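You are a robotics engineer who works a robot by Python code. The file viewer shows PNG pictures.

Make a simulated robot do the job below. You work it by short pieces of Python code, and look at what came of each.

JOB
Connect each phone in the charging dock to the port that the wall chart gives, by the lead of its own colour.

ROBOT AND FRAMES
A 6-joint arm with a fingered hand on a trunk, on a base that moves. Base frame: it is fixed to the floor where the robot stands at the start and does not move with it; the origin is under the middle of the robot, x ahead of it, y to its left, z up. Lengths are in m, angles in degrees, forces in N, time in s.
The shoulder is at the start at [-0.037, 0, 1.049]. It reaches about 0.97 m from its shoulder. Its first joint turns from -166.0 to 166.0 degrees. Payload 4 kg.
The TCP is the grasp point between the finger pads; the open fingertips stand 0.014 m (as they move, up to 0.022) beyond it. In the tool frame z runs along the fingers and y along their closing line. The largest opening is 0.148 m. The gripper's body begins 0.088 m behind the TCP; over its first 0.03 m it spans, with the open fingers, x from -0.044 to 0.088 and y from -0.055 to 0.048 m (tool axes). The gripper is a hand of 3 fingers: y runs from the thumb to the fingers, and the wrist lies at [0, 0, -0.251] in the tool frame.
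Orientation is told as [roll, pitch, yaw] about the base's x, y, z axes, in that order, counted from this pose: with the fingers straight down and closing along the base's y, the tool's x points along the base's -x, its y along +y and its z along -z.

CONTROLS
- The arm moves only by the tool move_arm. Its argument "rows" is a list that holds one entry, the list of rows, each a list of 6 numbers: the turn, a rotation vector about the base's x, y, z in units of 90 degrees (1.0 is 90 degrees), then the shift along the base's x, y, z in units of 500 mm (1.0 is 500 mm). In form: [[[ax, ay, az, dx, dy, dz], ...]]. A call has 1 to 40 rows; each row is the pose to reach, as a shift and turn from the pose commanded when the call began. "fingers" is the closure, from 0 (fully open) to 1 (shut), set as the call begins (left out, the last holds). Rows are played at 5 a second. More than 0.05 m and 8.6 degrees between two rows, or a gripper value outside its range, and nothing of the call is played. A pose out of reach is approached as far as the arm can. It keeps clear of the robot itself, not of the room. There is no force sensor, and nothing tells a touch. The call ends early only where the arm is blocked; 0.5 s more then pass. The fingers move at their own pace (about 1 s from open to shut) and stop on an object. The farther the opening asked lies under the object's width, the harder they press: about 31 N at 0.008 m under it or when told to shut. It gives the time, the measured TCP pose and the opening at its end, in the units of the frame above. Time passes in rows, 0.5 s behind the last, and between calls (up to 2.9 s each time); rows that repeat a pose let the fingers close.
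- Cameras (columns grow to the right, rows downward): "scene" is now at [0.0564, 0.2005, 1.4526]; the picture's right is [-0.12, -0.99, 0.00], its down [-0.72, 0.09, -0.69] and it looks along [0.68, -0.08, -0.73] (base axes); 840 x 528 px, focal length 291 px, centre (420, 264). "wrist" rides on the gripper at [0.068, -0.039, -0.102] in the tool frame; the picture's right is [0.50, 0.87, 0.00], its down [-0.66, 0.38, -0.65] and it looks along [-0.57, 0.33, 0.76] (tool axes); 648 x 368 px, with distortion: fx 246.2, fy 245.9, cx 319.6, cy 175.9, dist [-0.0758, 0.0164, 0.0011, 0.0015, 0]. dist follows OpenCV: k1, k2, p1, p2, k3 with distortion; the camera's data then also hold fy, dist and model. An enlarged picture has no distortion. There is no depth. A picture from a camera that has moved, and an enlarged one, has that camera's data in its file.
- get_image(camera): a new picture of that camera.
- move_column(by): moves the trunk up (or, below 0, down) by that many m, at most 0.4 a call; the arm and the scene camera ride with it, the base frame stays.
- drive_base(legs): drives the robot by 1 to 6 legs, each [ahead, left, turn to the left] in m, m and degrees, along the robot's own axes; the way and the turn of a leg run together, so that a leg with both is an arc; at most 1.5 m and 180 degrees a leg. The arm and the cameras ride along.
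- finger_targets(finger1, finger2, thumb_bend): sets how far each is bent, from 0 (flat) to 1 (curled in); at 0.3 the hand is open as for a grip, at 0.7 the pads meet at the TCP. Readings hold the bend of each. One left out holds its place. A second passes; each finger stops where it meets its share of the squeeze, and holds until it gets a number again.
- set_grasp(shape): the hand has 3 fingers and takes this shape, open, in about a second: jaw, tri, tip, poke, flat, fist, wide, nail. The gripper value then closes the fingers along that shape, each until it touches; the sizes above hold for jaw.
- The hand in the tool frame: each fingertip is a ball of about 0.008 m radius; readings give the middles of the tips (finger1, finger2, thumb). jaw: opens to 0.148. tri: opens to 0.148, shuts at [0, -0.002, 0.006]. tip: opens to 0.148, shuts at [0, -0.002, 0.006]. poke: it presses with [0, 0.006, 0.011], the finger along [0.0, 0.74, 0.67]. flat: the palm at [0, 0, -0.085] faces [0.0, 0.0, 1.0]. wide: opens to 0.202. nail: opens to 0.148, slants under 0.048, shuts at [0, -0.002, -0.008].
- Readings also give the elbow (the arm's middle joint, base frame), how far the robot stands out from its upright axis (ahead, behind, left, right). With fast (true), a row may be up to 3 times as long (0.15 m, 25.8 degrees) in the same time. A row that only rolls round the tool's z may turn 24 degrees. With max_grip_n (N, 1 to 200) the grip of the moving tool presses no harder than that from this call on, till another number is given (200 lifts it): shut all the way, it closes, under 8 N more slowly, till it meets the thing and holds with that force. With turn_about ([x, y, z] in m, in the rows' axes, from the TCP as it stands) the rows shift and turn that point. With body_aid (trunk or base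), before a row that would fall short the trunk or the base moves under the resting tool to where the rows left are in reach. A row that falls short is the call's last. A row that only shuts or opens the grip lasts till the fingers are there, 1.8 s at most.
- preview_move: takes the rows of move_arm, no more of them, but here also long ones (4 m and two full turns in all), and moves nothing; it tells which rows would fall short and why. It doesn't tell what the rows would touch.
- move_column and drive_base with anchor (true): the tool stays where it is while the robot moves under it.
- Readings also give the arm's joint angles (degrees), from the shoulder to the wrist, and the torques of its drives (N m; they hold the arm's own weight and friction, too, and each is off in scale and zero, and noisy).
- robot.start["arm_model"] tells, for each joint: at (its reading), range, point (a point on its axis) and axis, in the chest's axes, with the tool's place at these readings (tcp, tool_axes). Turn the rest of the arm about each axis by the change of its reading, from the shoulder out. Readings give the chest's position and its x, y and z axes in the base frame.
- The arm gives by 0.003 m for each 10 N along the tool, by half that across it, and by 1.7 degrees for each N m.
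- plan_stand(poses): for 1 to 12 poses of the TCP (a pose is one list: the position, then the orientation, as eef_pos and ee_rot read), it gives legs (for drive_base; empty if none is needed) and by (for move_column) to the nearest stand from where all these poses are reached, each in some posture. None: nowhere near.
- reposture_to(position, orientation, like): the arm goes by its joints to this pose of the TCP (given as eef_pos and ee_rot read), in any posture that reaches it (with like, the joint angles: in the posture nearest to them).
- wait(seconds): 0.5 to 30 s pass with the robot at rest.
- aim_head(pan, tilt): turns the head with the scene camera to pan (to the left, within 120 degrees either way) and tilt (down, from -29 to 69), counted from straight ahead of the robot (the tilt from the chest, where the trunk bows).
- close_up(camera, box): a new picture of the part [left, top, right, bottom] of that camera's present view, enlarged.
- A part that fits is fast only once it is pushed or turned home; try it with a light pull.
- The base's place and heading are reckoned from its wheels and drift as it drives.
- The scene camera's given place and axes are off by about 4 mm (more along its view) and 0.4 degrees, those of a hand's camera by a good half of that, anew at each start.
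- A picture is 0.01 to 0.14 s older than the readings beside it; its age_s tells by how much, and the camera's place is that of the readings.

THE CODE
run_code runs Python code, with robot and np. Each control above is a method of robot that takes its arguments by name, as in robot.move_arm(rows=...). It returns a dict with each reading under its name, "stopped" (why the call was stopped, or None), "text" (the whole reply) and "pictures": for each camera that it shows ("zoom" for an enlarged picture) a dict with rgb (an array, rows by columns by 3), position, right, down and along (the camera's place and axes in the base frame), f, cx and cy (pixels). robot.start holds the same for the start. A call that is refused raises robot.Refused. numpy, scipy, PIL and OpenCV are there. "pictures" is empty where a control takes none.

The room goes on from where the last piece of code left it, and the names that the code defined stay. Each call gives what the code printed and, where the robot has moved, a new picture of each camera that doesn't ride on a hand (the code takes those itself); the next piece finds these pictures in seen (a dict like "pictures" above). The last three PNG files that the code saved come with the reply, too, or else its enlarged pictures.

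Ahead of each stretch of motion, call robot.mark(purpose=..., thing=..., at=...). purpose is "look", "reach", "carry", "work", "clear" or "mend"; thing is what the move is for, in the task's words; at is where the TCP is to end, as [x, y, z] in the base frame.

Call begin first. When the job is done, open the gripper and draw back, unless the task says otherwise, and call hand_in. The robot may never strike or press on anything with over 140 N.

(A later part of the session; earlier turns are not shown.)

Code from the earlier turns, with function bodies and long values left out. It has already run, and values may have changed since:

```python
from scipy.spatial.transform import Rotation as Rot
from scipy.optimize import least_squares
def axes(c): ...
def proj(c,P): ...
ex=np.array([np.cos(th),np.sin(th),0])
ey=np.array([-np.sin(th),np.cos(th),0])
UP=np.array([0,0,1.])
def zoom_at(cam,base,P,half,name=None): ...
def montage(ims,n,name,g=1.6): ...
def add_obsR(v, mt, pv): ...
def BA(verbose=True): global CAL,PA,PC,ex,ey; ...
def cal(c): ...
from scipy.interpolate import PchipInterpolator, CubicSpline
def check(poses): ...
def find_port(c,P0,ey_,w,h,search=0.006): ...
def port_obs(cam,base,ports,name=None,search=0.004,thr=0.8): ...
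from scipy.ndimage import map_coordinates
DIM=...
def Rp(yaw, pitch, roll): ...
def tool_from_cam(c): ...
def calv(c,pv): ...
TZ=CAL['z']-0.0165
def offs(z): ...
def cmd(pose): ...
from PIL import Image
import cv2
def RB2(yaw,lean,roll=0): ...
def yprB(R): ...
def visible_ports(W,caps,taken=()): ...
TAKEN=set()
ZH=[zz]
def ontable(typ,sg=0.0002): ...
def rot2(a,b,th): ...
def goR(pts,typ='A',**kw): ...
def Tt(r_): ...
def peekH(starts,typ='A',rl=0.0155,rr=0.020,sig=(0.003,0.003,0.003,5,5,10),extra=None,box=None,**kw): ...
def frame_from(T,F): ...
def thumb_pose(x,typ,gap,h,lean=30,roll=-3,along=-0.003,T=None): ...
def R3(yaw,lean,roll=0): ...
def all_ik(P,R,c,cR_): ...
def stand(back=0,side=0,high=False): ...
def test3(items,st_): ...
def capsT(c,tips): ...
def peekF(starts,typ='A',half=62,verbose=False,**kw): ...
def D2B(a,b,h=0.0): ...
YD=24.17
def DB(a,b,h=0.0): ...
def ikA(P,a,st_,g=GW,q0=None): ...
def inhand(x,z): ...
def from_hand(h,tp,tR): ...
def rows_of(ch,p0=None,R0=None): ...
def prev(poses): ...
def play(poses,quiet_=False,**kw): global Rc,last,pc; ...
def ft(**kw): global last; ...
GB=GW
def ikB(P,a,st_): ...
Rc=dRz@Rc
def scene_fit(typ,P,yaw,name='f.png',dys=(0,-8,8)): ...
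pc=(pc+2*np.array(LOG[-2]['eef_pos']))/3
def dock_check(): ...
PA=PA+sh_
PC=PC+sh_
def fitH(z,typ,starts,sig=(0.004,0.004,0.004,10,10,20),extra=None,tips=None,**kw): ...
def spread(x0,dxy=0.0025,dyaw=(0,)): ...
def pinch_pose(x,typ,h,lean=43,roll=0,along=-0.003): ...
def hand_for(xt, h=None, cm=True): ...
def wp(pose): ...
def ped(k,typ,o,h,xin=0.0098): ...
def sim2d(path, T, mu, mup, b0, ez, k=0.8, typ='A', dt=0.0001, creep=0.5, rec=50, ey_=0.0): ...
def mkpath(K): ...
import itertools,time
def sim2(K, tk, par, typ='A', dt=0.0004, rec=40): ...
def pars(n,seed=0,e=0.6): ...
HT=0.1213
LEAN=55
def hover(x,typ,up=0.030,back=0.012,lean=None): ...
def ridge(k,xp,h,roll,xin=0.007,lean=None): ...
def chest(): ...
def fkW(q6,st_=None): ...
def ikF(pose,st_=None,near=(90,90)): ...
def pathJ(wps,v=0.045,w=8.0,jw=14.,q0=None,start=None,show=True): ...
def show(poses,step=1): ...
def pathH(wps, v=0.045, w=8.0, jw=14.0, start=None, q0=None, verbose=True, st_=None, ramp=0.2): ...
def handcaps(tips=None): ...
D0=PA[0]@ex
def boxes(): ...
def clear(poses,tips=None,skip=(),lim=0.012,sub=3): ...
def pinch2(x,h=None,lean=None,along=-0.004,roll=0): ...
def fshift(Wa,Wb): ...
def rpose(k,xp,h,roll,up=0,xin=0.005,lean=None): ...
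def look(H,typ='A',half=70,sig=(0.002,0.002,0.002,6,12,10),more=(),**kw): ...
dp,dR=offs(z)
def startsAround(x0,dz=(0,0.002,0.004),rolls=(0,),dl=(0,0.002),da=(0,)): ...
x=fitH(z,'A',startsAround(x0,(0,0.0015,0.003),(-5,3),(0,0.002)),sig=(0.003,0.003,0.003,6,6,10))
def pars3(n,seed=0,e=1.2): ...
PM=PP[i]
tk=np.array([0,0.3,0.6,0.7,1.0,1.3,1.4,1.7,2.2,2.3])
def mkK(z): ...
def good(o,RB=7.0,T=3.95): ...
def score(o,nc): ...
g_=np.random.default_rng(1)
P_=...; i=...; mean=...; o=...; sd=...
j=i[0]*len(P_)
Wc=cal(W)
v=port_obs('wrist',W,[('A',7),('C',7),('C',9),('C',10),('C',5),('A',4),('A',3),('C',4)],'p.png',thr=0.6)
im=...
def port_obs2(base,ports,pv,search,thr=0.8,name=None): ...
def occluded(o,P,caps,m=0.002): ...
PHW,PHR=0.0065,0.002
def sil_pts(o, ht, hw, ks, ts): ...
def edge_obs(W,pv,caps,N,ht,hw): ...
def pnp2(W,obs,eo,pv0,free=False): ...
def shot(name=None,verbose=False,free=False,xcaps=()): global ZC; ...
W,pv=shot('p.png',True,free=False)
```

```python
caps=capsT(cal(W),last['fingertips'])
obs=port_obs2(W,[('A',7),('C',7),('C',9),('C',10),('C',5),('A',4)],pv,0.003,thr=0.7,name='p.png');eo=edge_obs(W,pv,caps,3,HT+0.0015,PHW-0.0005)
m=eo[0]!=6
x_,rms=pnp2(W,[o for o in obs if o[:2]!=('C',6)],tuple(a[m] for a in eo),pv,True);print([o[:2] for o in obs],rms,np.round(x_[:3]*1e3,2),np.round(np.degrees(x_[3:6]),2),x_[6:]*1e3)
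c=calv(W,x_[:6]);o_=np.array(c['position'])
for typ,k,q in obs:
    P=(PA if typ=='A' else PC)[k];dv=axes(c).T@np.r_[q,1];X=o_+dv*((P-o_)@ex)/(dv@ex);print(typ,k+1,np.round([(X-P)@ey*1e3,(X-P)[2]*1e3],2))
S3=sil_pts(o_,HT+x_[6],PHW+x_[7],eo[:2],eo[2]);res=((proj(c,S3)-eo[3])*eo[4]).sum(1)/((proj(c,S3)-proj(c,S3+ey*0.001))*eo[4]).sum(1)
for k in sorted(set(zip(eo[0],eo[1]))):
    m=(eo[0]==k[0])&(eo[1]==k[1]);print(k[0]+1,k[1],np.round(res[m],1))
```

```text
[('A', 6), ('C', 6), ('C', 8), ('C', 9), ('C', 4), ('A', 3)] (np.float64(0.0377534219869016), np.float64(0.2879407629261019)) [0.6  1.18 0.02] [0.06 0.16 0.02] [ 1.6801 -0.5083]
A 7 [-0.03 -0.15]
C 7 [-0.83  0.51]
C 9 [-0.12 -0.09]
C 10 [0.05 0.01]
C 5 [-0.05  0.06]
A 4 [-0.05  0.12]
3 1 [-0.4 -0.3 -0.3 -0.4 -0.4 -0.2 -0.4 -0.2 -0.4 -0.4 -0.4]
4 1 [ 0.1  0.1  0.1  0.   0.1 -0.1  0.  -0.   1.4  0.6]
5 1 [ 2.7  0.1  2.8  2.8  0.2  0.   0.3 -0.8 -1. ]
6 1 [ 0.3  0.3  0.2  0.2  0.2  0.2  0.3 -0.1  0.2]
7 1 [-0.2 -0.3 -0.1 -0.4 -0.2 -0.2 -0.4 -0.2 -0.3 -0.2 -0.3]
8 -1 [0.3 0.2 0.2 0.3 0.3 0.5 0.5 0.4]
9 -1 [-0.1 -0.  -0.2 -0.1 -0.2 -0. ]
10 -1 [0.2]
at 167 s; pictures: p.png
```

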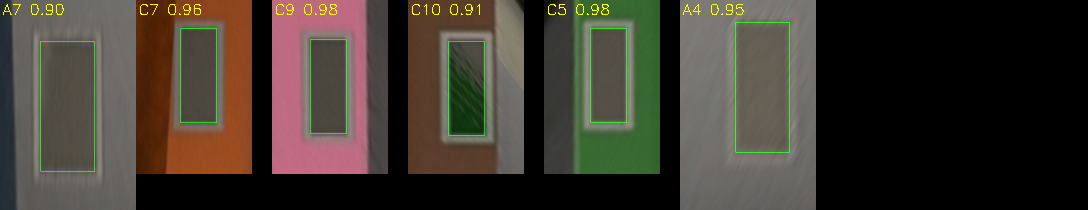

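```python
HT=0.123;PHW=0.006;pvg=x_[:6].copy()
z=calv(zoom_at('wrist',calv(W,pvg),x[:3],70),pvg);x=fitH(z,'A',[x],sig=(0.003,0.003,0.003,6,6,10),name=None)
def xy2(P,k): return np.round([(PC[k-1]@ey+0.0062-P@ey)*1e3,(P[2]-TZ-HT)*1e3,(P@ex-D0-0.0065)*1e3],2)
tp,tR=tool_from_cam(z);print('plug',xy2(x[:3],7),'pinch',xy2(tp+tR@GB,7),'cmd',xy2(pc+Rc@GB,7),'tips',[xy2(tp+tR@np.array(t),7) for t in last['fingertips'][:2]])
def score(o,nc):
    g=good(o);off=(o[-1,:,4]+o[-1,:,6])/2;fell=o[-1,:,8]<0.2
    s=g*(1-0.012*np.minimum(off**2,40))-2.0*fell-0.01*o[:,:,10].max(0)-0.04*o[:,:,11].max(0)
    return s.reshape(nc,-1).mean(1),g.reshape(nc,-1).mean(1),fell.reshape(nc,-1).mean(1)
mean=np.array([3,1.2,50,0,0,0,-5.]);sd=np.array([1.5,1.2,6,0.7,0.7,3,3]);g_=np.random.default_rng(2)
for it in range(4):
    Z=mean+sd*g_.normal(size=(48,7));Z[0]=mean;Z[:,2]=np.minimum(Z[:,2],58);P_=PM[g_.choice(40,28,replace=False)]
    Kc=np.repeat(np.array([mkK(z_) for z_ in Z]),len(P_),0);nz=np.tile(g_.uniform(-0.7,0.7,(len(P_),2)),(len(Z),1));Kc[:,4:,:2]+=nz[:,None]
    o=sim3(Kc,tk,np.tile(P_,(len(Z),1)),rec=46)
    s,gd,fl=score(o,len(Z));i=np.argsort(-s)[:9]
    print(it,'mean',np.round(mean,1),round(s[0],2),round(gd[0],2),round(fl[0],2),'best',np.round(Z[i[0]],1),round(s[i[0]],2),round(gd[i[0]],2),round(fl[i[0]],2))
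    mean=Z[i].mean(0);sd=0.7*Z[i].std(0)+0.3*sd
print(np.round(mean,2),np.round(sd,2));j=i[0]*len(P_);print(np.round(o[28,j:j+6],1));print(np.round(o[-1,j:j+6],1))
```

```text
fit A [0.7262 0.1814 0.9277] [25.2 -0.6 -8.9] inl 136/142 sc 124 sd [0.13 0.09 0.29] [0.1 0.4 0.5] | others []
  plug frame: L [-4.7 14.1 -1.7] R [ -4.5 -13.9   4.9] dist 28.8 | heights L,R,plug [124.7 135.6 128.5] hand [ 24.3  54.9 -30. ]
plug [ 4.86  5.52 12.84] pinch [4.46 3.93 5.99] cmd [5.75 3.07 6.16] tips [array([18.06, 12.35,  9.07]), array([-8.53,  1.43,  8.25])]
0 mean [ 3.   1.2 50.   0.   0.   0.  -5. ] 0.52 0.96 0.0 best [ 4.7  2.4 41.5  0.1  0.9  0.3 -2. ] 0.63 0.89 0.0
1 mean [ 4.2  1.7 47.6  0.2  0.1  0.2 -5. ] 0.6 1.0 0.0 best [ 4.6  1.9 41.3  1.1  0.6 -2.3 -6.5] 0.62 0.93 0.0
2 mean [ 4.7  1.7 46.7  0.9  0.4  0.3 -3.6] 0.61 1.0 0.0 best [ 5.3  1.8 44.6  0.9  0.  -1.5 -8.3] 0.65 0.96 0.0
3 mean [ 5.   1.8 46.3  0.6  0.2  0.6 -4.5] 0.58 0.93 0.0 best [ 5.   2.  39.5  1.1  0.6 -1.2 -0.9] 0.61 0.93 0.0
[ 4.87  1.88 44.66  0.5   0.25  0.66 -4.98] [0.48 0.2  2.62 0.39 0.35 1.91 2.91]
[[  1.4   3.1   3.9   0.2 -11.4  -9.3  13.    7.6   0.    2.5   2.    1.8  39.5]
 [  1.4   4.6   3.8   0.5 -13.   -7.7  12.8   7.6   1.6   4.2   2.5   1.6  39.5]
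 [  1.4   4.    3.8   0.6 -12.4  -8.4  13.    7.4   1.2   3.5   2.2   1.2  39.5]
 [  1.4   5.3   3.9   0.4 -13.7  -6.7  13.1   7.4   0.7   2.1   1.5   0.9  39.5]
 [  1.4   4.9   3.9   1.6 -13.4  -7.2  13.2   7.1   1.8   3.6   1.9   1.8  39.5]
 [  1.4   3.2   3.9   0.1 -11.5  -9.2  12.9   7.7   0.4   2.4   1.7   1.3  39.5]]
[[  2.3   0.9  21.6 -53.    1.1 -10.8   7.2  10.8   2.1   2.2   0.    0.   39.5]
 [  2.3   3.6  20.8 -61.8  -0.3 -10.7   3.   10.7   3.7   3.7   0.    0.   39.5]
 [  2.3   1.7  22.8 -59.7   1.5 -10.7   6.5  10.7   3.1   3.    0.    0.   39.5]
 [  2.3   5.7  18.  -66.7  -4.3 -10.8   0.8  10.8   1.7   1.7   0.    0.   39.5]
 [  2.3   5.7  18.4 -57.2  -3.9 -10.7  -0.1  10.7   3.5   3.5   0.    0.   39.5]
 [  2.3   1.2  22.1 -55.4   1.3 -10.8   6.6  10.8   2.2   2.1   0.    0.   39.5]]
at 167 s; pictures: 1061_zoom.png
```

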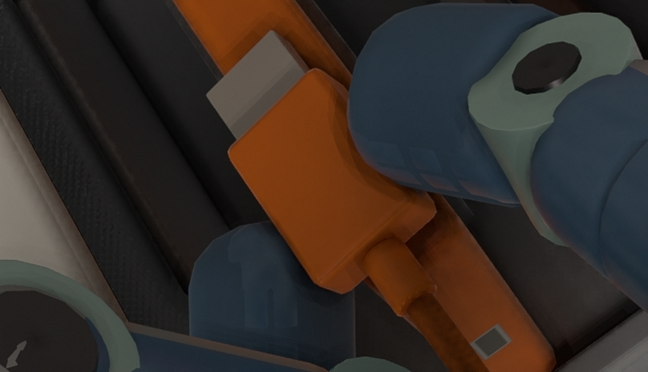

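```python
def rp(k,x,y,roll,xin=6.0,lean=None):
    P=ex*(D0+0.0065+xin/1e3)+ey*(PC[k-1]@ey+0.0062-x/1e3)+UP*(TZ+HT+y/1e3);R=RB2(YD,LEAN if lean is None else lean,-roll);return P-R@GB,R
a0=yprB(Rc);print(a0)
def addcmd(pose,d): return pose[0]+d,dR@pose[1]
poses=[(lambda q:(q[0],q[1]))(rp(7,x_,y_,r_,6.1)) for x_,y_,r_ in((5.9,2.8,33),(6.1,2.4,38),(6.2,2.0,43),(6.1,1.7,47),(6.1,1.6,48))]
poses=[(p+R@GB-dR@R@GB,dR@R) for p,R in poses]
check(poses);clear(poses);print(prev(poses))
play(poses)
def look(H,typ='A',half=70,sig=(0.003,0.003,0.003,6,12,12),more=(),dzs=(0,),**kw):
    W,pv=shot(verbose=True);Wc=calv(W,pv);tp,tR=tool_from_cam(Wc);x0=from_hand(H,tp,tR)
    z=calv(zoom_at('wrist',Wc,x0[:3],half),pv);ZH.append(z);R=Rp(*x0[3:]);Pp=tp+tR@GB;st=[]
    for rv in [(0,0,0)]+list(more):
        Q=Rot.from_rotvec(R@np.radians(rv)).as_matrix();y,p,r_=Rot.from_matrix(Q@R).as_euler('ZYX',degrees=True);c0=x0[:3] if abs(rv[0])>0 else Pp+Q@(x0[:3]-Pp)
        for dz in dzs: st.append(np.r_[c0-tR@np.array([0,0.819,0.574])*dz,y,-p,r_])
    x=fitH(z,typ,st,sig=sig,**kw);Image.fromarray(W['rgb']).resize((1296,736),Image.BICUBIC).save('w.png')
    h=inhand(x,z);print('  in hand',np.round(h[0]*1e3,2),'dock xyz',np.round([x[:3]@ex*1e3,x[:3]@ey*1e3,(x[2]-TZ)*1e3],1))
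    return x,z,h
H3=inhand(x,z)
x,z,H4=look(H3,more=[(15,0,0),(27,0,0),(40,0,0)],dzs=(0,0.002,-0.002))
tp,tR=tool_from_cam(z);print('plug',xy2(x[:3],7),'pinch',xy2(tp+tR@GB,7),'cmd',xy2(pc+Rc@GB,7),'tips',[xy2(tp+tR@np.array(t),7) for t in last['fingertips'][:2]])
```

```text
[ 23.9006  55.0249 -30.2573]
rows 5 end [ -4.   1. 121.  60. -36.  85.] min|J5| 22 max step [2. 1. 1. 1. 5. 3.] ikerr 0.0
clearance {'ph6': (np.float64(3.6), 'F2m', 0), 'ph7': (np.float64(-5.7), 'F2tip', 4)}
every row is in reach
fingertips at the last pose, as now bent (base frame): [[0.727, 0.169, 0.936], [0.719, 0.189, 0.917], [0.675, 0.165, 0.93]]
t 168.6 tips [[16.6, 7.1, 7.2], [-13.3, 4.1, 5.6], [0.3, 28.3, -38.4]] q [-5, 1, 121, 60, -36, 85] tq [1.61, -11.85, -5.24, 0.02, -0.46, 0.16] err [-1.1  0.6  0.7]
pnp ['A8', 'C10'] edges 88 rms [0.02 0.74] pv [0.1 0.5 0.5] [ 0.07  0.15 -0.02] 
fit A [0.7254 0.1834 0.928 ] [ 24.2   0.  -28.8] inl 156/176 sc 134 sd [0.17 0.03 0.28] [0.1 0.4 0.5] | others [(134, -29), (134, -29), (133, -29)]
  plug frame: L [-4.8 14.6 -4.8] R [ -5.3 -14.7   1.9] dist 30.1 | heights L,R,plug [117.6 137.6 128.8] hand [ 23.9  55.3 -48.1]
  in hand [2.08 1.58 9.29] dock xyz [ 736.9 -129.6  128.8]
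plug [ 2.7   5.84 12.88] pinch [4.06 1.8  5.68] cmd [6.1 1.6 6.1] tips [array([14.87, 14.41,  7.96]), array([-7.62, -5.59,  8.46])]
at 169 s; pictures: scene, f.png, w.png
```

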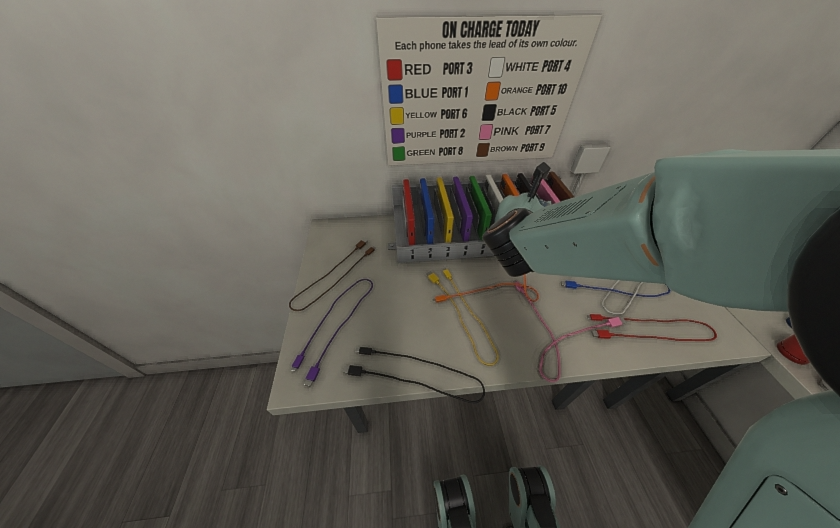

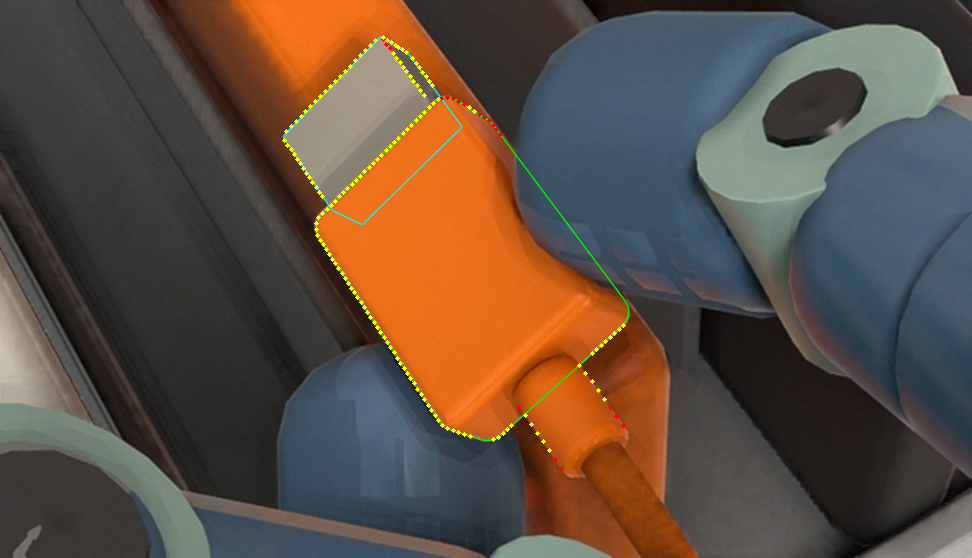

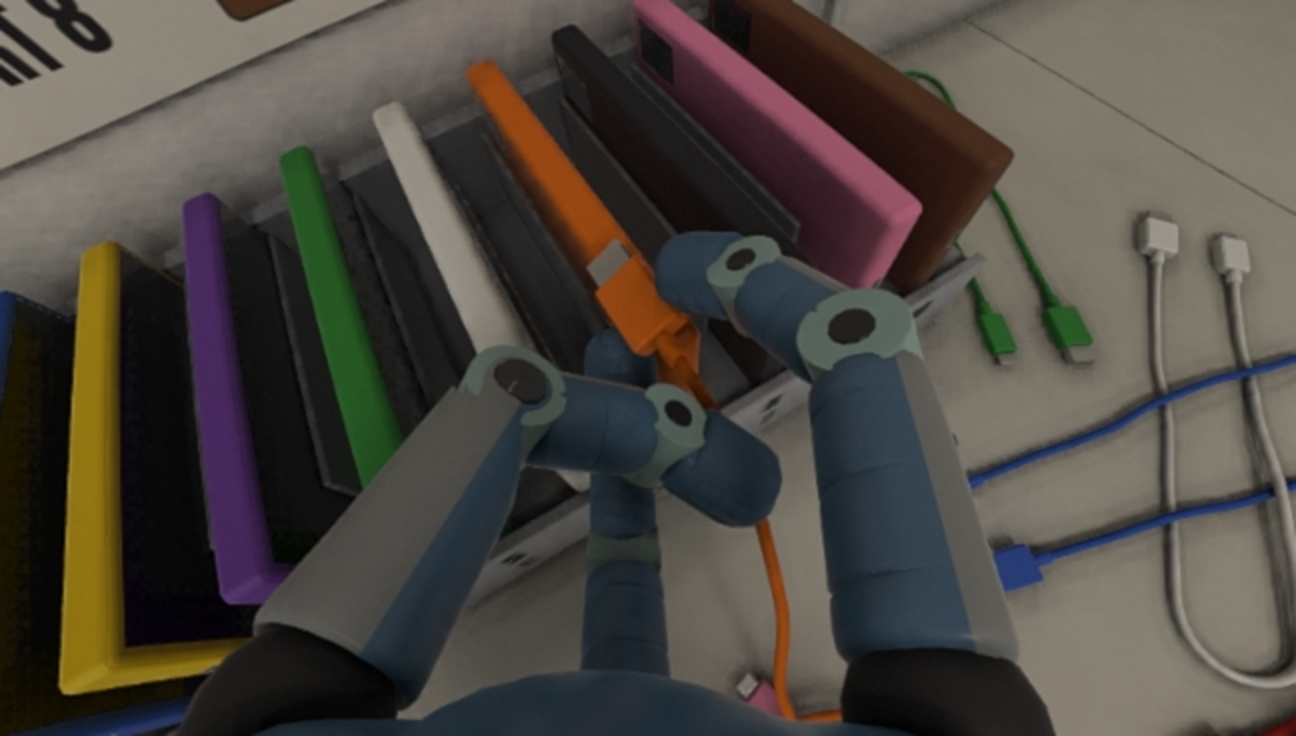

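```python
def sim4(K,tk,par,typ='A',dt=4e-4,rec=40):
    # K: (n,knots,4)= pinch x,y (from the phone's top left corner), roll ccw, rest distance
    D=DIM[typ];n=len(K);mu,mup,y0,ez,ey_,k,kr,creep,pre,r,re,RB,ni,nd=par.T
    a=D['W']*500-r;b=D['T']*500-r;kc=14.;m=2.5e-5;I=m*30;mb=3e-5
    f=PchipInterpolator(tk,K,axis=1);NS=int(tk[-1]/dt);sub=10;Y=f(np.minimum(np.arange(0,NS+2*sub,sub)*dt,tk[-1]))
    def hand(i):
        y=Y[:,i//sub]+(Y[:,i//sub+1]-Y[:,i//sub])*(i%sub)/sub
        return y[:,0]+1j*y[:,1]+ey_+1j*ez,np.exp(1j*np.radians(y[:,2])),y[:,3],np.radians(y[:,2])
    c,u,d0,ph0=hand(0);p=c-1j*u*y0;th=ph0.copy();v=np.zeros(n,complex);w=np.zeros(n)
    hx=a+np.sqrt((RB+r-0.12)**2-np.maximum(y0-b,0)**2);B=np.stack([c-u*hx,c+u*hx]);VB=np.zeros((2,n),complex);sg=np.array([[-1.],[1.]]);st={};out=[];tg0=None
    def con(key,pen,nr,vr,mu_,cp=0):
        q=vr*np.conj(nr);N=np.maximum(kc*pen-0.008*q.real,0)*(pen>0);vt=q.imag;L=mu_*N
        f=st.get(key,0);f=np.clip(f-kc*dt*(vt+cp*f),-L,L);st[key]=f
        return nr*(N+1j*np.clip(f-0.004*vt,-L,L)),N
    def box(q,hx_,hy_):
        c=np.clip(q.real,-hx_,hx_)+1j*np.clip(q.imag,-hy_,hy_);d=q-c;L=np.abs(d)+1e-9;return c,d/L,L
    cr=lambda r_,f:(np.conj(r_)*f).imag;cp_=6.2-50j-1j*re;CO=np.array([a+1j*b,a-1j*b,-a+1j*b,-a-1j*b]);EE=np.array([re-1j*re,12.4-re-1j*re]);hw=6.2-re
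    for i in range(NS):
        c,u,d0,ph=hand(i);wh=(ph-ph0)/dt;ph0=ph;R=np.exp(1j*th);Rc_=np.conj(R)
        tg=c+sg*u*(d0/2-pre);vt=0 if tg0 is None else (tg-tg0)/dt;tg0=tg
        e=(tg-B+(vt-VB)*0.02)*np.conj(u);Fb=k*(e.real+1j*kr*e.imag)*u
        cc,nn,L=box((B-p)*Rc_,a,b);nw=nn*R;ar=cc*R+nw*r
        f,Nb=con('b',RB+r-L,-nw,v+1j*ar*w-VB+1j*nw*RB*wh,mu,creep);F=f.sum(0)-0.07j-v*3e-4;M=cr(ar,f).sum(0)-w*8e-3;Fb=Fb-f
        cc,nn,L=box(B-cp_,hw,50);f,N1=con('p',RB+re-L,nn,VB-1j*nn*RB*wh,mu);Fb=Fb+f
        NL=B+u*(-sg*(ni-0.5)-1j*(nd-0.5));cc,nn,L=box(NL-cp_,hw,50);f,N2=con('n',re+0.5-L,nn,VB,0.3);Fb=Fb+f
        cc,nn,L=box((NL-p)*Rc_,a,b);nw=nn*R;ar=cc*R+nw*r;f,N3=con('m',0.5+r-L,-nw,v+1j*ar*w-VB,0.3);F=F+f.sum(0);M=M+cr(ar,f).sum(0);Fb=Fb-f
        ar=CO*R;cc,nn,L=box(p+ar-cp_,hw,50);ar=ar-nn*r;f,N=con('c',r+re-L,nn,v+1j*ar*w,mup);F=F+f.sum(0);M=M+cr(ar,f).sum(0);Rr=N.sum(0)
        cc,nn,L=box((EE-p)*Rc_,a,b);nw=nn*R;ar=cc*R+nw*r;f,N=con('e',r+re-L,-nw,v+1j*ar*w,mup);F=F+f.sum(0);M=M+cr(ar,f).sum(0);Rr=Rr+N.sum(0)
        VB=VB+Fb/mb*dt;v=v+F/m*dt;w=w+M/I*dt;p=p+v*dt;th=th+w*dt;B=B+VB*dt
        if i%(NS//rec)==0 or i==NS-1:
            q=(B-p)*np.exp(-1j*th);out.append(np.c_[np.full(n,i*dt),p.real-ey_,p.imag-ez,np.degrees(th),q[0].real,q[0].imag,q[1].real,q[1].imag,Nb[0],Nb[1],Rr,(N1+N2).sum(0),np.degrees(ph)])
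    return np.array(out)
LO=np.array([0.35,0.3,3.0,-2.0,-2.5,0.4,0.3,0,0,0.3,0.4,6.6,2.5,7.8]);HI_=np.array([1.2,1.0,4.4,0.5,1.0,1.3,1.3,0.5,3.5,1.5,2.5,7.5,4.5,8.9])
K0=[[1.0,13,30,26.3],[2.4,8,30,26.3],[4.46,3.93,30,26.3],[4.46,3.93,30,26.3],[4.4,2.8,39,26.3],[4.06,1.8,48.1,26.3],[4.06,1.8,48.1,26.3]];tk0=np.array([0,0.25,0.5,0.6,0.85,1.1,1.2])
def misfit(o):
    e=0
    for q,ob in((o[20],(4.86,5.52,8.9,-1.7,4.9)),(o[-1],(2.7,5.84,28.8,-4.8,1.9))): e=e+(((q[:,[1,2,3,5,7]]-ob)/[0.5,0.5,2.5,0.7,0.7])**2).sum(1)
    return np.nan_to_num(e,nan=1e4)
g_=np.random.default_rng(0);X=g_.uniform(LO,HI_,(2500,14));AX=[];AE=[]
for it in range(4):
    o=sim4(np.repeat(np.array([K0],float),len(X),0),tk0,X);e=misfit(o);AX.append(X);AE.append(e);XX=np.vstack(AX);EE_=np.concatenate(AE);i=np.argsort(EE_)[:100]
    print(it,np.round(EE_[i[[0,20,99]]],1));X=np.clip(XX[g_.choice(i,2000)]+g_.normal(size=(2000,14))*XX[i].std(0)*0.4,LO,HI_)
PM=XX[i];print('mu mup y0 ez ey k kr creep pre r re RB ni nd');print(np.round(PM.mean(0),2));print(np.round(PM.std(0),2))
j=np.argsort(e)[:4];print(np.round(o[20,j],1));print(np.round(o[-1,j],1))
```

```text
0 [27.4 54.8 75.6]
1 [13.7 32.8 46.1]
2 [13.7 21.6 30.2]
3 [10.8 16.3 21.3]
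mu mup y0 ez ey k kr creep pre r re RB ni nd
[ 0.64  0.76  3.12 -1.02 -1.23  1.01  1.14  0.43  2.89  0.44  1.19  6.91  4.03  8.14]
[0.15 0.22 0.12 0.43 0.86 0.14 0.17 0.05 0.39 0.12 0.61 0.21 0.44 0.23]
[[  0.6   4.9   5.5  16.  -14.4  -2.3  14.3   4.1   3.2   4.4   4.7   0.   30. ]
 [  0.6   4.9   5.6  15.9 -14.5  -2.2  14.3   4.1   3.9   5.3   5.5   0.   30. ]
 [  0.6   4.9   5.4  16.1 -14.5  -2.1  14.4   4.2   3.5   4.8   4.6   0.   30. ]
 [  0.6   4.9   5.4  16.9 -14.5  -1.6  14.4   3.9   3.9   5.3   5.6   0.   30. ]]
[[  1.2   2.7   5.6  30.2 -14.3  -5.1  14.3   1.9   1.6   4.3   3.    2.3  48.1]
 [  1.2   2.7   5.8  30.4 -14.3  -5.5  14.4   1.7   2.3   5.2   3.4   2.1  48.1]
 [  1.2   2.7   5.6  32.2 -14.4  -5.   14.4   1.4   2.1   4.6   2.8   1.7  48.1]
 [  1.2   3.1   5.8  31.1 -14.6  -4.6  14.4   1.9   1.9   5.7   3.7   2.7  48.1]]
at 169 s; pictures: none, as the robot has not moved
```

```python
def good4(o,P_,T=3.95):
    q=o[-1];RB=P_[:,11];return (abs(q[:,5]+RB+T-0.25)<0.8)&(abs(q[:,7]-RB-T+0.25)<0.8)&(q[:,8]>0.5)
def score4(o,P_,nc):
    g=good4(o,P_);off=(o[-1,:,4]+o[-1,:,6])/2;fell=~(o[-1,:,8]>0.2)
    al=np.degrees(np.arctan2(o[:,:,7]-o[:,:,5],o[:,:,6]-o[:,:,4]));al=np.nan_to_num(al[-12:-4].max(0))
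    s=g*(1-0.012*np.minimum(np.nan_to_num(off)**2,40))-1.5*fell-0.008*np.nan_to_num(o[:,:,10].max(0))-0.02*np.nan_to_num(o[:,:,11].max(0))+0.01*np.clip(al,0,40)*~fell
    return s.reshape(nc,-1).mean(1),g.reshape(nc,-1).mean(1),fell.reshape(nc,-1).mean(1)
tk=np.r_[tk0[:-1]*0.7,0.77+np.array([0.3,0.6,0.9,1.0,1.25,1.7,1.75])]
def mkK(z):
    x1,y1,r1,x2,y2,r2,x3,y3,r3,xr=z
    return K0[:-1]+[[x1,y1,r1,26.3],[x2,y2,r2,26.3],[x3,y3,r3,26.3],[x3,y3,r3,26.3],[x3,y3,r3,19],[x3+xr,y3+17,r3,19],[x3+xr,y3+18,r3,19]]
def cem(mk,tk,mean,sd,PMs,its=4,nc=70,npar=16,noise=0.4,k0=6,seed=1,clip=None,sc=score4):
    g_=np.random.default_rng(seed)
    for it in range(its):
        Z=mean+sd*g_.normal(size=(nc,len(mean)));Z[0]=mean
        if clip: Z=np.clip(Z,*clip)
        P_=np.tile(PMs[g_.choice(len(PMs),npar,replace=False)],(nc,1));Kc=np.repeat(np.array([mk(z_) for z_ in Z],float),npar,0);Kc[:,k0:,:2]+=np.tile(g_.uniform(-noise,noise,(npar,2)),(nc,1))[:,None]
        o=sim4(Kc,tk,P_,rec=40);s,gd,fl=sc(o,P_,nc);i=np.argsort(-s)[:10]
        print(it,'mean',round(s[0],2),round(gd[0],2),round(fl[0],2),'best',np.round(Z[i[0]],1),round(s[i[0]],2),round(gd[i[0]],2),round(fl[i[0]],2))
        mean=Z[i].mean(0);sd=0.75*Z[i].std(0)+0.25*sd
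    print(np.round(mean,1),np.round(sd,1));return mean,sd,o[:,i[0]*npar:(i[0]+1)*npar]
t0=time.time()
mean,sd,ob=cem(mkK,tk,np.array([7,3,25,6,1,30,3,0.5,45,-3.]),np.array([2.5,1.5,15,2.5,1.5,15,2.5,1.5,15,3]),PM,its=6)
print(time.time()-t0);print(np.round(ob[12:34:2,0],1));print(np.round(ob[-1,:8],1))
```

```text
0 mean -1.5 0.0 0.88 best [ 9.4  3.9  1.1  9.8  4.4 18.5  3.1  2.6 22.8 -9. ] 0.13 0.31 0.12
1 mean -0.82 0.0 0.5 best [ 0.5  3.6  4.6  7.2  1.8 39.5  0.9  2.2  2.  -6.9] 0.53 0.62 0.06
2 mean 0.32 0.38 0.06 best [ 7.5  0.8 28.3  2.8 -0.2 34.4 -1.8  1.7 16.2 -2.3] 0.91 0.94 0.06
3 mean 0.47 0.44 0.0 best [ 8.2  4.9  5.2  4.9 -1.2 26.6 -2.9  1.2 15.2 -0.6] 0.78 0.88 0.06
4 mean 0.8 0.81 0.06 best [ 8.9  4.2 23.2  1.4 -1.  33.6 -2.7  2.2 14.1 -6.1] 1.04 1.0 0.0
5 mean 0.66 0.75 0.06 best [ 8.8  4.4  8.   4.5 -1.3 31.3 -2.1  1.3 18.2 -4.4] 0.86 0.81 0.0
[ 8.6  4.2 11.2  3.7 -1.1 34.7 -1.2  1.8 14.7 -4.3] [ 1.2  0.7 14.5  2.2  0.9  5.6  0.8  0.7  2.9  1.3]
91.75852108001709
[[  0.8   3.7   4.9  18.6 -14.8  -6.1  14.4   5.8   2.4   8.    4.8   3.9  47.9]
 [  0.9   4.5   4.8  12.3 -14.3  -6.7  14.8   5.    5.4   5.9   2.9   0.3  36. ]
 [  1.    7.4   4.8   2.9 -15.   -4.7  15.1   3.    4.7   4.4   0.    2.1  12.9]
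 [  1.1   8.    5.2  -3.9 -14.8  -5.1  15.    3.4   5.5   5.1   0.    1.3  10.5]
 [  1.3   6.9   4.2   2.8 -14.6  -6.5  14.9   2.9   3.1   6.6   3.5   1.7  23.8]
 [  1.4  -5.9   5.5   2.   -1.9 -11.4  22.1  -0.5   0.1   0.    0.    6.5  31.2]
 [  1.5  -5.    6.4 -16.6  -0.3 -11.4  17.3   6.    0.1   0.    0.    4.9  25.6]
 [  1.6  -4.    6.8 -51.9   2.1 -11.4  10.9  14.3   0.    0.    0.    7.5  18.7]
 [  1.8  -3.8   6.6 -56.5   2.4 -11.4   9.5  15.1   0.    0.    0.    7.5  18.2]
 [  1.9  -1.8   7.6 -68.4   4.9 -11.4   6.3  14.4   0.2   0.    0.1   9.7  18.2]
 [  2.    1.3   8.3 -78.9   6.8 -11.4   3.7  12.1   0.1   0.    0.1  11.7  18.2]]
[[  2.5  -7.1  21.9 -71.8   2.3 -11.1   2.5  11.1   5.    4.9   0.    0.   18.2]
 [  2.5  -6.5  18.7 -67.7  -2.3 -10.4   1.4  10.4   3.4   3.4   0.    0.   18.2]
 [  2.5  -6.3  17.5 -72.3  -2.8 -10.7  -0.3  10.7   4.7   4.7   0.    0.   18.2]
 [  2.5  -6.4  18.7 -70.2  -2.4 -10.5   1.3  10.5   3.6   3.5   0.    0.   18.2]
 [  2.5 -10.3  25.5 -56.2   3.2 -10.6  11.5   9.2   3.8   4.4   0.    0.   18.2]
 [  2.5  -6.5  20.  -68.1  -1.3 -10.4   2.2  10.4   3.6   3.6   0.    0.   18.2]
 [  2.5  -8.2  23.8 -72.2   4.2 -10.4   4.7  10.4   5.    5.    0.    0.   18.2]
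 [  2.5 -10.6  25.7 -48.9   2.3 -10.6  12.7   8.2   4.7   5.6   0.    0.   18.2]]
at 169 s; pictures: none, as the robot has not moved
```

```python
def ens(n,seed=0,y0=(4.3,5.6)):
    g=np.random.default_rng(seed)
    return g.uniform([0.5,0.4,y0[0],-1.6,-1.9,0.7,0.7,0,1.5,0.3,0.4,6.7,3.3,7.9],[0.8,1.0,y0[1],-0.4,-0.5,1.2,1.3,0.35,3.3,0.6,1.8,7.3,4.5,8.6],(n,14))
def score5(o,P_,nc):
    g=good4(o,P_);off=(o[-1,:,4]+o[-1,:,6])/2;fell=~(o[-1,:,8]>0.2);loose=(np.nan_to_num(o[3:,:,9])<0.25).mean(0)
    al=np.degrees(np.arctan2(o[:,:,7]-o[:,:,5],o[:,:,6]-o[:,:,4]));al=np.nan_to_num(al[-12:-4].max(0))
    s=g*(1-0.012*np.minimum(np.nan_to_num(off)**2,40))-1.5*fell-0.008*np.nan_to_num(o[:,:,10].max(0))-0.02*np.nan_to_num(o[:,:,11].max(0))+0.01*np.clip(al,0,40)*~fell-4*loose
    return s.reshape(nc,-1).mean(1),g.reshape(nc,-1).mean(1),fell.reshape(nc,-1).mean(1)
tk=np.array([0,0.3,0.65,1.0,1.1,1.35,1.8,1.85])
def mkK(z):
    x0,r0,x1,y1,r1,x2,y2,r2,x3,y3,r3,xr=z
    return [[x0,14,r0,26.3],[x1,y1,r1,26.3],[x2,y2,r2,26.3],[x3,y3,r3,26.3],[x3,y3,r3,26.3],[x3,y3,r3,19],[x3+xr,y3+17,r3,19],[x3+xr,y3+18,r3,19]]
t0=time.time()
mean,sd,ob=cem(mkK,tk,np.array([3,28,5,7,28,6.5,3.5,32,5,1.5,45,-3.]),np.array([1.5,8,1.5,1,8,1.5,1,8,1.5,1,10,3]),ens(200),its=7,k0=0,noise=0.2,sc=score5)
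print(time.time()-t0);print(np.round(ob[4:36:2,0],1));print(np.round(ob[-1,:10],1))
```

```text
0 mean 0.99 1.0 0.0 best [ 2.4 16.3  6.2  7.3 23.8  7.8  2.6 37.1  3.6  2.  34.   1.5] 1.13 1.0 0.0
1 mean 1.02 1.0 0.0 best [ 2.  30.   4.9  8.  44.5  9.1  4.2 26.2  3.4  2.2 63.3 -0.1] 1.11 1.0 0.0
2 mean 1.09 1.0 0.0 best [ 2.3 26.5  5.8  6.6 25.4  5.1  2.6 30.2  2.8  2.2 63.7 -0.8] 1.14 1.0 0.0
3 mean 1.09 1.0 0.0 best [ 2.7 20.7  5.4  6.7 32.   6.   4.  26.5  3.1  2.  65.1 -0.3] 1.13 1.0 0.0
4 mean 1.1 1.0 0.0 best [ 3.6 15.9  6.   7.9 22.   3.9  2.  35.8  3.   2.2 66.3  1.3] 1.14 1.0 0.0
5 mean 1.13 1.0 0.0 best [ 4.  22.3  4.9  8.5 30.   4.4  2.3 28.   2.1  2.2 70.2 -0.1] 1.15 1.0 0.0
6 mean 1.14 1.0 0.0 best [ 3.8 17.8  4.6  7.3 24.3  5.1  2.8 33.7  1.9  2.2 69.6  0.4] 1.15 1.0 0.0
[ 3.3 20.9  5.4  7.3 31.9  5.1  2.8 31.1  2.2  2.3 68.7  0.7] [0.9 2.8 0.5 0.5 4.4 0.8 0.4 3.9 0.2 0.1 0.9 0.4]
69.57593488693237
[[  0.2   6.2   6.3  16.6 -14.7   4.2  14.3   5.5   3.6   4.9   2.7   0.   21.6]
 [  0.3   6.5   5.9  12.7 -14.8   2.5  14.    6.1   2.9   5.7   3.9   0.   23.7]
 [  0.4   6.7   5.6   9.4 -14.8   0.1  13.7   6.7   2.7   6.4   4.6   0.   25.8]
 [  0.5   7.1   5.2   5.2 -14.8  -2.2  13.3   7.3   2.8   7.    5.4   0.   27.8]
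 [  0.6   7.3   4.9   1.9 -14.7  -4.2  12.9   7.8   2.8   7.5   5.8   0.   30.2]
 [  0.6   7.1   4.9   0.7 -13.9  -7.   12.5   8.2   2.1   7.4   4.9   0.6  33.4]
 [  0.7   5.5   5.    0.4 -12.8  -8.6  11.8   9.    1.6   6.4   4.2   2.1  41.2]
 [  0.8   2.8   5.    0.4 -10.6 -10.2  10.5   9.9   1.    5.1   3.5   3.8  53.9]
 [  0.9   0.6   4.9   1.2  -8.7 -10.9   9.3  10.4   0.5   4.3   3.3   4.9  65.5]
 [  1.   -0.2   4.8   2.   -8.  -11.    8.9  10.6   0.4   4.1   3.3   5.1  69.6]
 [  1.1  -0.2   4.8   2.   -8.  -11.    8.9  10.6   0.4   4.1   3.3   5.1  69.6]
 [  1.2  -0.2   4.8   1.4  -7.9 -10.9   8.7  10.5   0.7   5.6   4.5   5.5  69.6]
 [  1.3  -0.2   4.8   0.7  -7.7 -10.9   8.6  10.4   0.9   7.3   6.    6.   69.6]
 [  1.4  -0.2   4.9   0.6  -7.7 -10.9   8.6  10.4   1.    7.2   5.8   6.1  69.6]
 [  1.5  -1.1   5.8  -6.6  -5.5 -10.9   7.8  10.7   1.5   4.2   2.5   5.7  69.6]
 [  1.6  -2.7  10.2 -33.1   1.2 -10.8   4.5  10.8   3.5   3.3   0.    2.3  69.6]]
[[  1.8   0.1  21.3 -23.4   0.1 -10.7   5.2  10.7   3.9   3.9   0.    0.   69.6]
 [  1.8   3.9  19.7 -19.   -4.2 -10.6   0.7  10.6   4.5   4.5   0.    0.   69.6]
 [  1.8   4.5  19.4 -14.5  -4.7 -11.   -0.1  11.    3.2   3.2   0.    0.   69.6]
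 [  1.8  -0.1  20.5 -13.4  -0.7 -11.    5.3  11.    3.2   3.2   0.    0.   69.6]
 [  1.8  -1.3  21.  -15.1   1.3 -10.7   5.8  10.7   3.3   3.4   0.    0.   69.6]
 [  1.8  -0.4  21.1 -20.8  -0.1 -10.8   5.6  10.8   4.4   4.4   0.    0.   69.6]
 [  1.8  -0.5  21.  -15.2  -0.1 -10.8   5.7  10.8   2.9   2.9   0.    0.   69.6]
 [  1.8   5.7  18.9 -18.8  -6.1 -10.3  -1.   10.3   4.2   4.2   0.    0.   69.6]
 [  1.8   2.1  20.1 -13.5  -2.1 -10.5   2.8  10.5   2.1   2.2   0.    0.   69.6]
 [  1.8  -0.5  20.9 -16.8   0.4 -10.6   5.4  10.6   3.1   3.1   0.    0.   69.6]]
at 169 s; pictures: none, as the robot has not moved
```

```python
xT=np.r_[DB(0.672,-0.158,0.004),-8,0,0]
p_,R_=pinch2(xT,h=0.0095,along=-0.004);tg=(p_+np.array([1,-0.6,0.9])*1e-3,R_)
P0=wp((pc,Rc))[0]
poses=pathH([P0+UP*0.012+ey*0.003-ex*0.003,DB(0.700,-0.132,0.132),DB(0.672,-0.148,0.07),tg],v=0.033);show(poses);clear(poses,skip=('table',));print(prev(poses))
```

```text
rows 9 way [[-4, 1, 121, 60, -36, 85], [0, 5, 130, 57, -31, 148]] J2min -4 J3max 130
[ 729 -131  133] [ -3  58 -46] | [ 715 -130  135] [ -7  61 -40] | [ 695 -134  128] [-11  62 -33] | [ 682 -140  109] [-15  61 -26] | [ 674 -145   83] [-18  60 -19] | [ 671 -150   60] [-22  59 -13] | [ 670 -154   37] [-27  57  -7] | [ 669 -156   17] [-31  56  -2] | [ 669 -157   10] [-32  55   0] | 
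clearance {'ph6': (np.float64(4.9), 'F2m', 0), 'ph7': (np.float64(-4.8), 'F2tip', 0)}
every row is in reach
fingertips at the last pose, as now bent (base frame): [[0.675, 0.114, 0.81], [0.68, 0.144, 0.813], [0.629, 0.138, 0.819]]
at 169 s; pictures: scene
```

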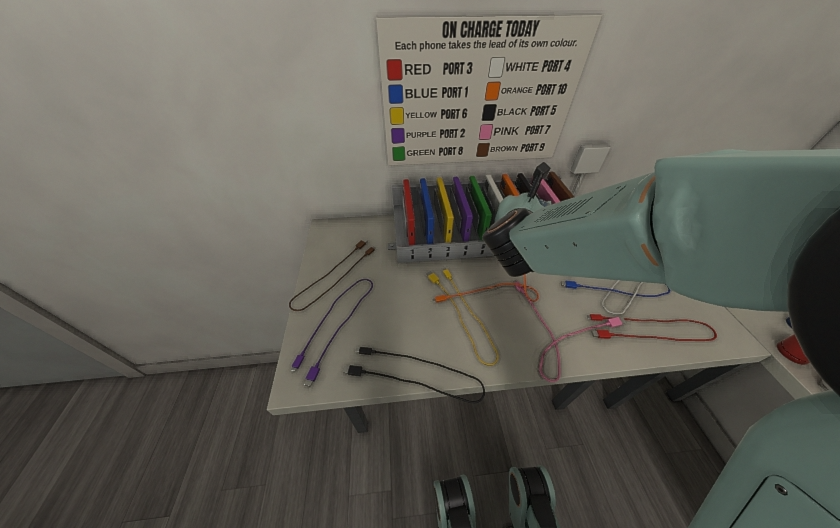

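```python
poses=pathH([P0+UP*0.012+ey*0.005-ex*0.003,DB(0.700,-0.130,0.132),DB(0.672,-0.148,0.07),tg],v=0.033);clear(poses,skip=('table',))
robot.mark(purpose='mend',thing='orange lead, dock plug (grip anew)',at=tg[0].tolist())
play(poses)
x,z,H5=look(H4,more=[(-10,0,0),(10,0,0),(0,10,0),(0,-10,0)],dzs=(0,-0.003))
```

```text
rows 9 way [[-4, 1, 121, 60, -36, 85], [0, 5, 130, 57, -31, 148]] J2min -4 J3max 130
clearance {'ph6': (np.float64(3.9), 'F2m', 0), 'ph7': (np.float64(-4.4), 'F2tip', 0)}
t 170.9 tips [[15.2, 7.3, 6.8], [-14.0, 8.2, 7.2], [0.0, 27.9, -39.6]] q [0, 5, 130, 57, -31, 147] tq [1.52, -13.5, -6.04, -0.38, -0.52, 0.06] err [ 0.4 -0.2  1. ]
pnp ['A8', 'A9', 'C6', 'C7', 'C8'] edges 0 rms [0.08 0.  ] pv [1.5 0.1 0. ] [ 0.1   0.12 -0.1 ] 
fit A [0.6798 0.1302 0.8092] [-7.1 -1.8  9.6] inl 153/158 sc 114 sd [0.2  0.16 0.25] [0.3 0.4 0.5] | others [(113, 10), (113, 10), (113, 10)]
  plug frame: L [-4.7 14.4 -3.5] R [ -5.  -14.2   2.2] dist 29.2 | heights L,R,plug [ 9.   9.9 10. ] hand [-8.  54.8  0.1]
  in hand [ 0.71  4.54 10.22] dock xyz [ 673.5 -159.5   10. ]
at 171 s; pictures: scene, f.png, w.png
```

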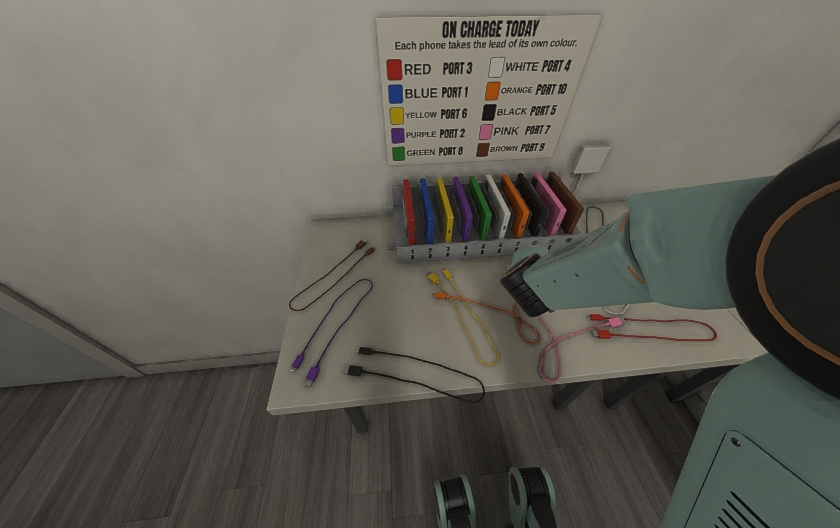

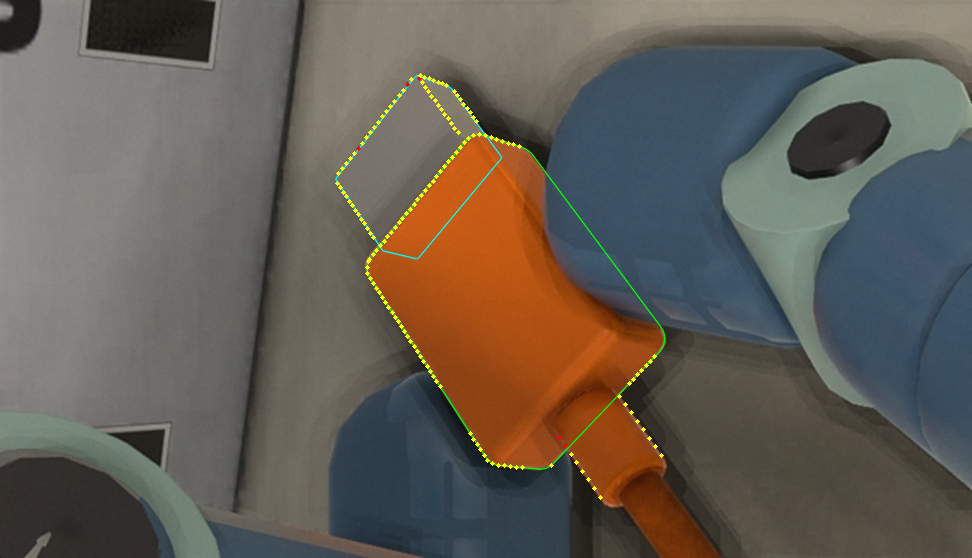

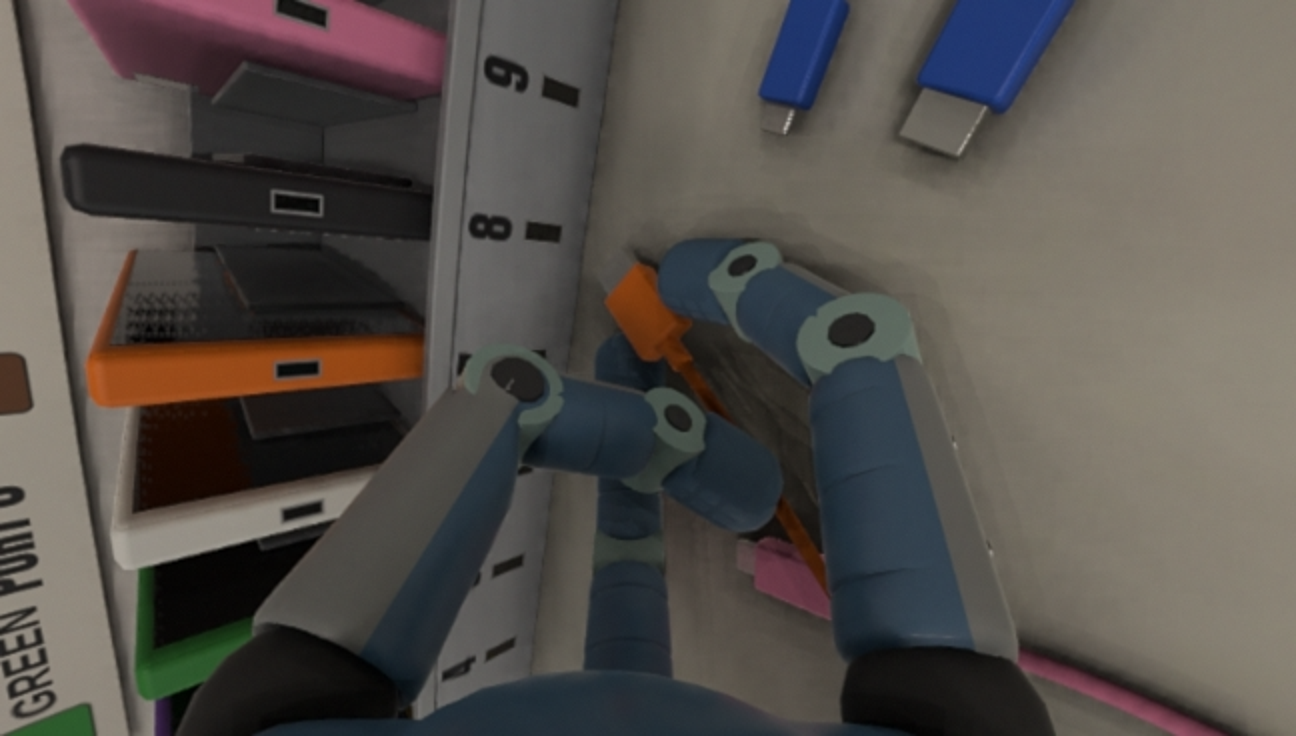

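```python
ft(finger1=0.64,finger2=0.64)
x0=x.copy();x0[2]=TZ+0.0042;x0[5]=0;x0[4]=-2
x,z=peekF(spread(x0),'A',half=70,verbose=True,sig=(0.004,0.004,0.0015,8,4,4),extra=ontable('A'))
```

```text
t 172.2 bend [0.64, 0.64, 1.0] tips [[16.5, 10.3, 5.8], [-15.7, 9.0, 7.2], [0.1, 27.3, -38.4]] 
pnp ['A8', 'A9', 'C7', 'C8'] edges 0 rms [0.04 0.  ] pv [ 2.1  0.4 -0.1] [0.25 0.27 0.09] 
fit A [0.68   0.1296 0.8036] [-9.2 -4.7 -0.1] inl 140/145 sc 107 sd [0.13 0.11 0.18] [0.2 0.3 0.4] | others [(107, 0), (107, 0), (107, 0)]
  plug frame: L [-5.9 16.3  3.6] R [ -6.9 -15.9   3. ] dist 32.3 | heights L,R,plug [8.4 8.  4.4] hand [-7.6 55.   0.2]
at 172 s; pictures: scene, f.png
```

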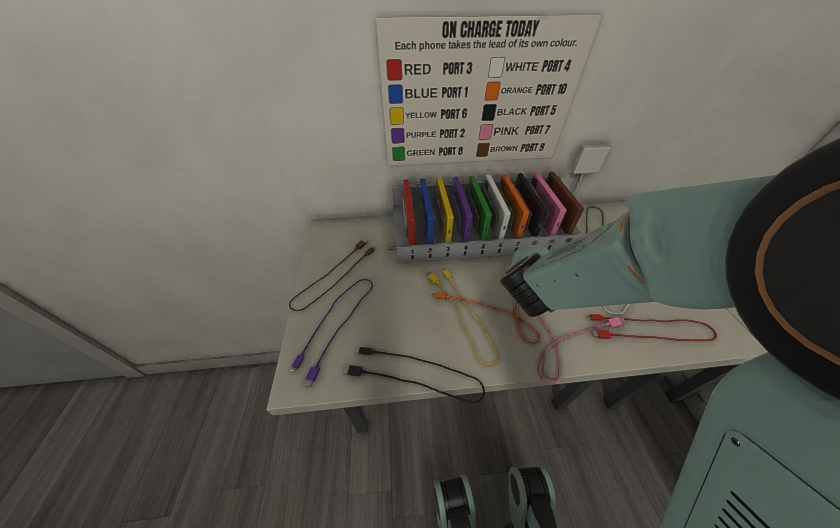

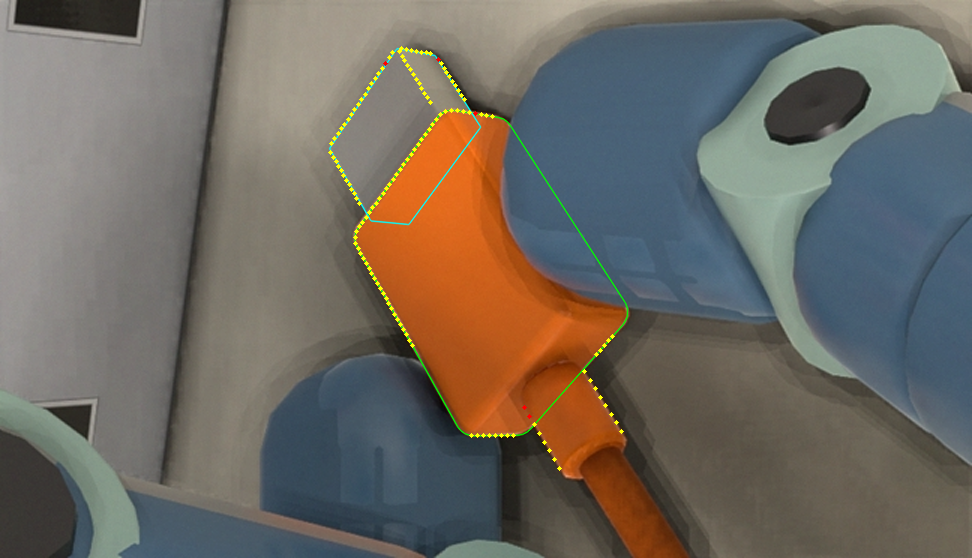

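```python
def gy(x,z):
    tp,tR=tool_from_cam(z);Rl=Rp(*x[3:6]);return np.round([Rl.T@(tp+tR@(GB+[s*0.0145,0,0])-x[:3])*1e3 for s in(-1,1)],2)
print(gy(x,z));dp,dR=offs(z);print(np.round(dp*1e3,1))
def pinch3(x,y0,along=-0.005,roll=0,lean=None):
    P=x[:3]+Rp(*x[3:6])@np.array([along,0,y0]);R=RB2(x[3],LEAN if lean is None else lean,roll);return P-R@GB,R
tg=cmd(pinch3(x,0.0055,-0.0048,-1.2));print(np.round((tg[0]+tg[1]@GB-pc-Rc@GB)*1e3,1))
play([tg])
ft(finger1=0.672,finger2=0.672)
x1,z=peekF([x],'A',half=70,sig=(0.002,0.002,0.0015,6,5,5),name='a.png');print(gy(x1,z))
H1=inhand(x1,z);print('in hand',np.round(H1[0]*1e3,2))
```

```text
[[ -6.78  15.08   4.37]
 [ -5.96 -13.91   4.29]]
[ 0.6 -0.2  1.2]
[ 1.5 -0.8  1. ]
t 172.9 tips [[15.8, 8.8, 7.2], [-15.7, 9.0, 7.2], [0.1, 27.3, -38.4]] q [0, 5, 129, 62, -33, 143] tq [0.52, -14.26, -5.83, -0.31, -0.57, 0.09] err [ 1.3  1.2 -0.8]
t 174.2 bend [0.63, 0.67, 1.0] tips [[17.2, 9.6, 8.1], [-11.3, 5.6, 6.5], [0.3, 28.9, -38.6]] 
fit A [0.6812 0.1288 0.8029] [ -2.5 -11.4  17.9] inl 39/126 sc -48 sd [0.54 0.42 0.82] [0.5 0.8 1.5] | others []
  plug frame: L [-3.4 14.4  3. ] R [ -7.  -13.9   7.4] dist 28.8 | heights L,R,plug [11.5  7.8  3.7] hand [-9.5 55.  -1.1]
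[[ -4.68  16.77  -0.61]
 [ -8.27 -10.66   8.07]]
in hand [ 0.97 10.19 13.39]
at 174 s; pictures: scene, a.png
```

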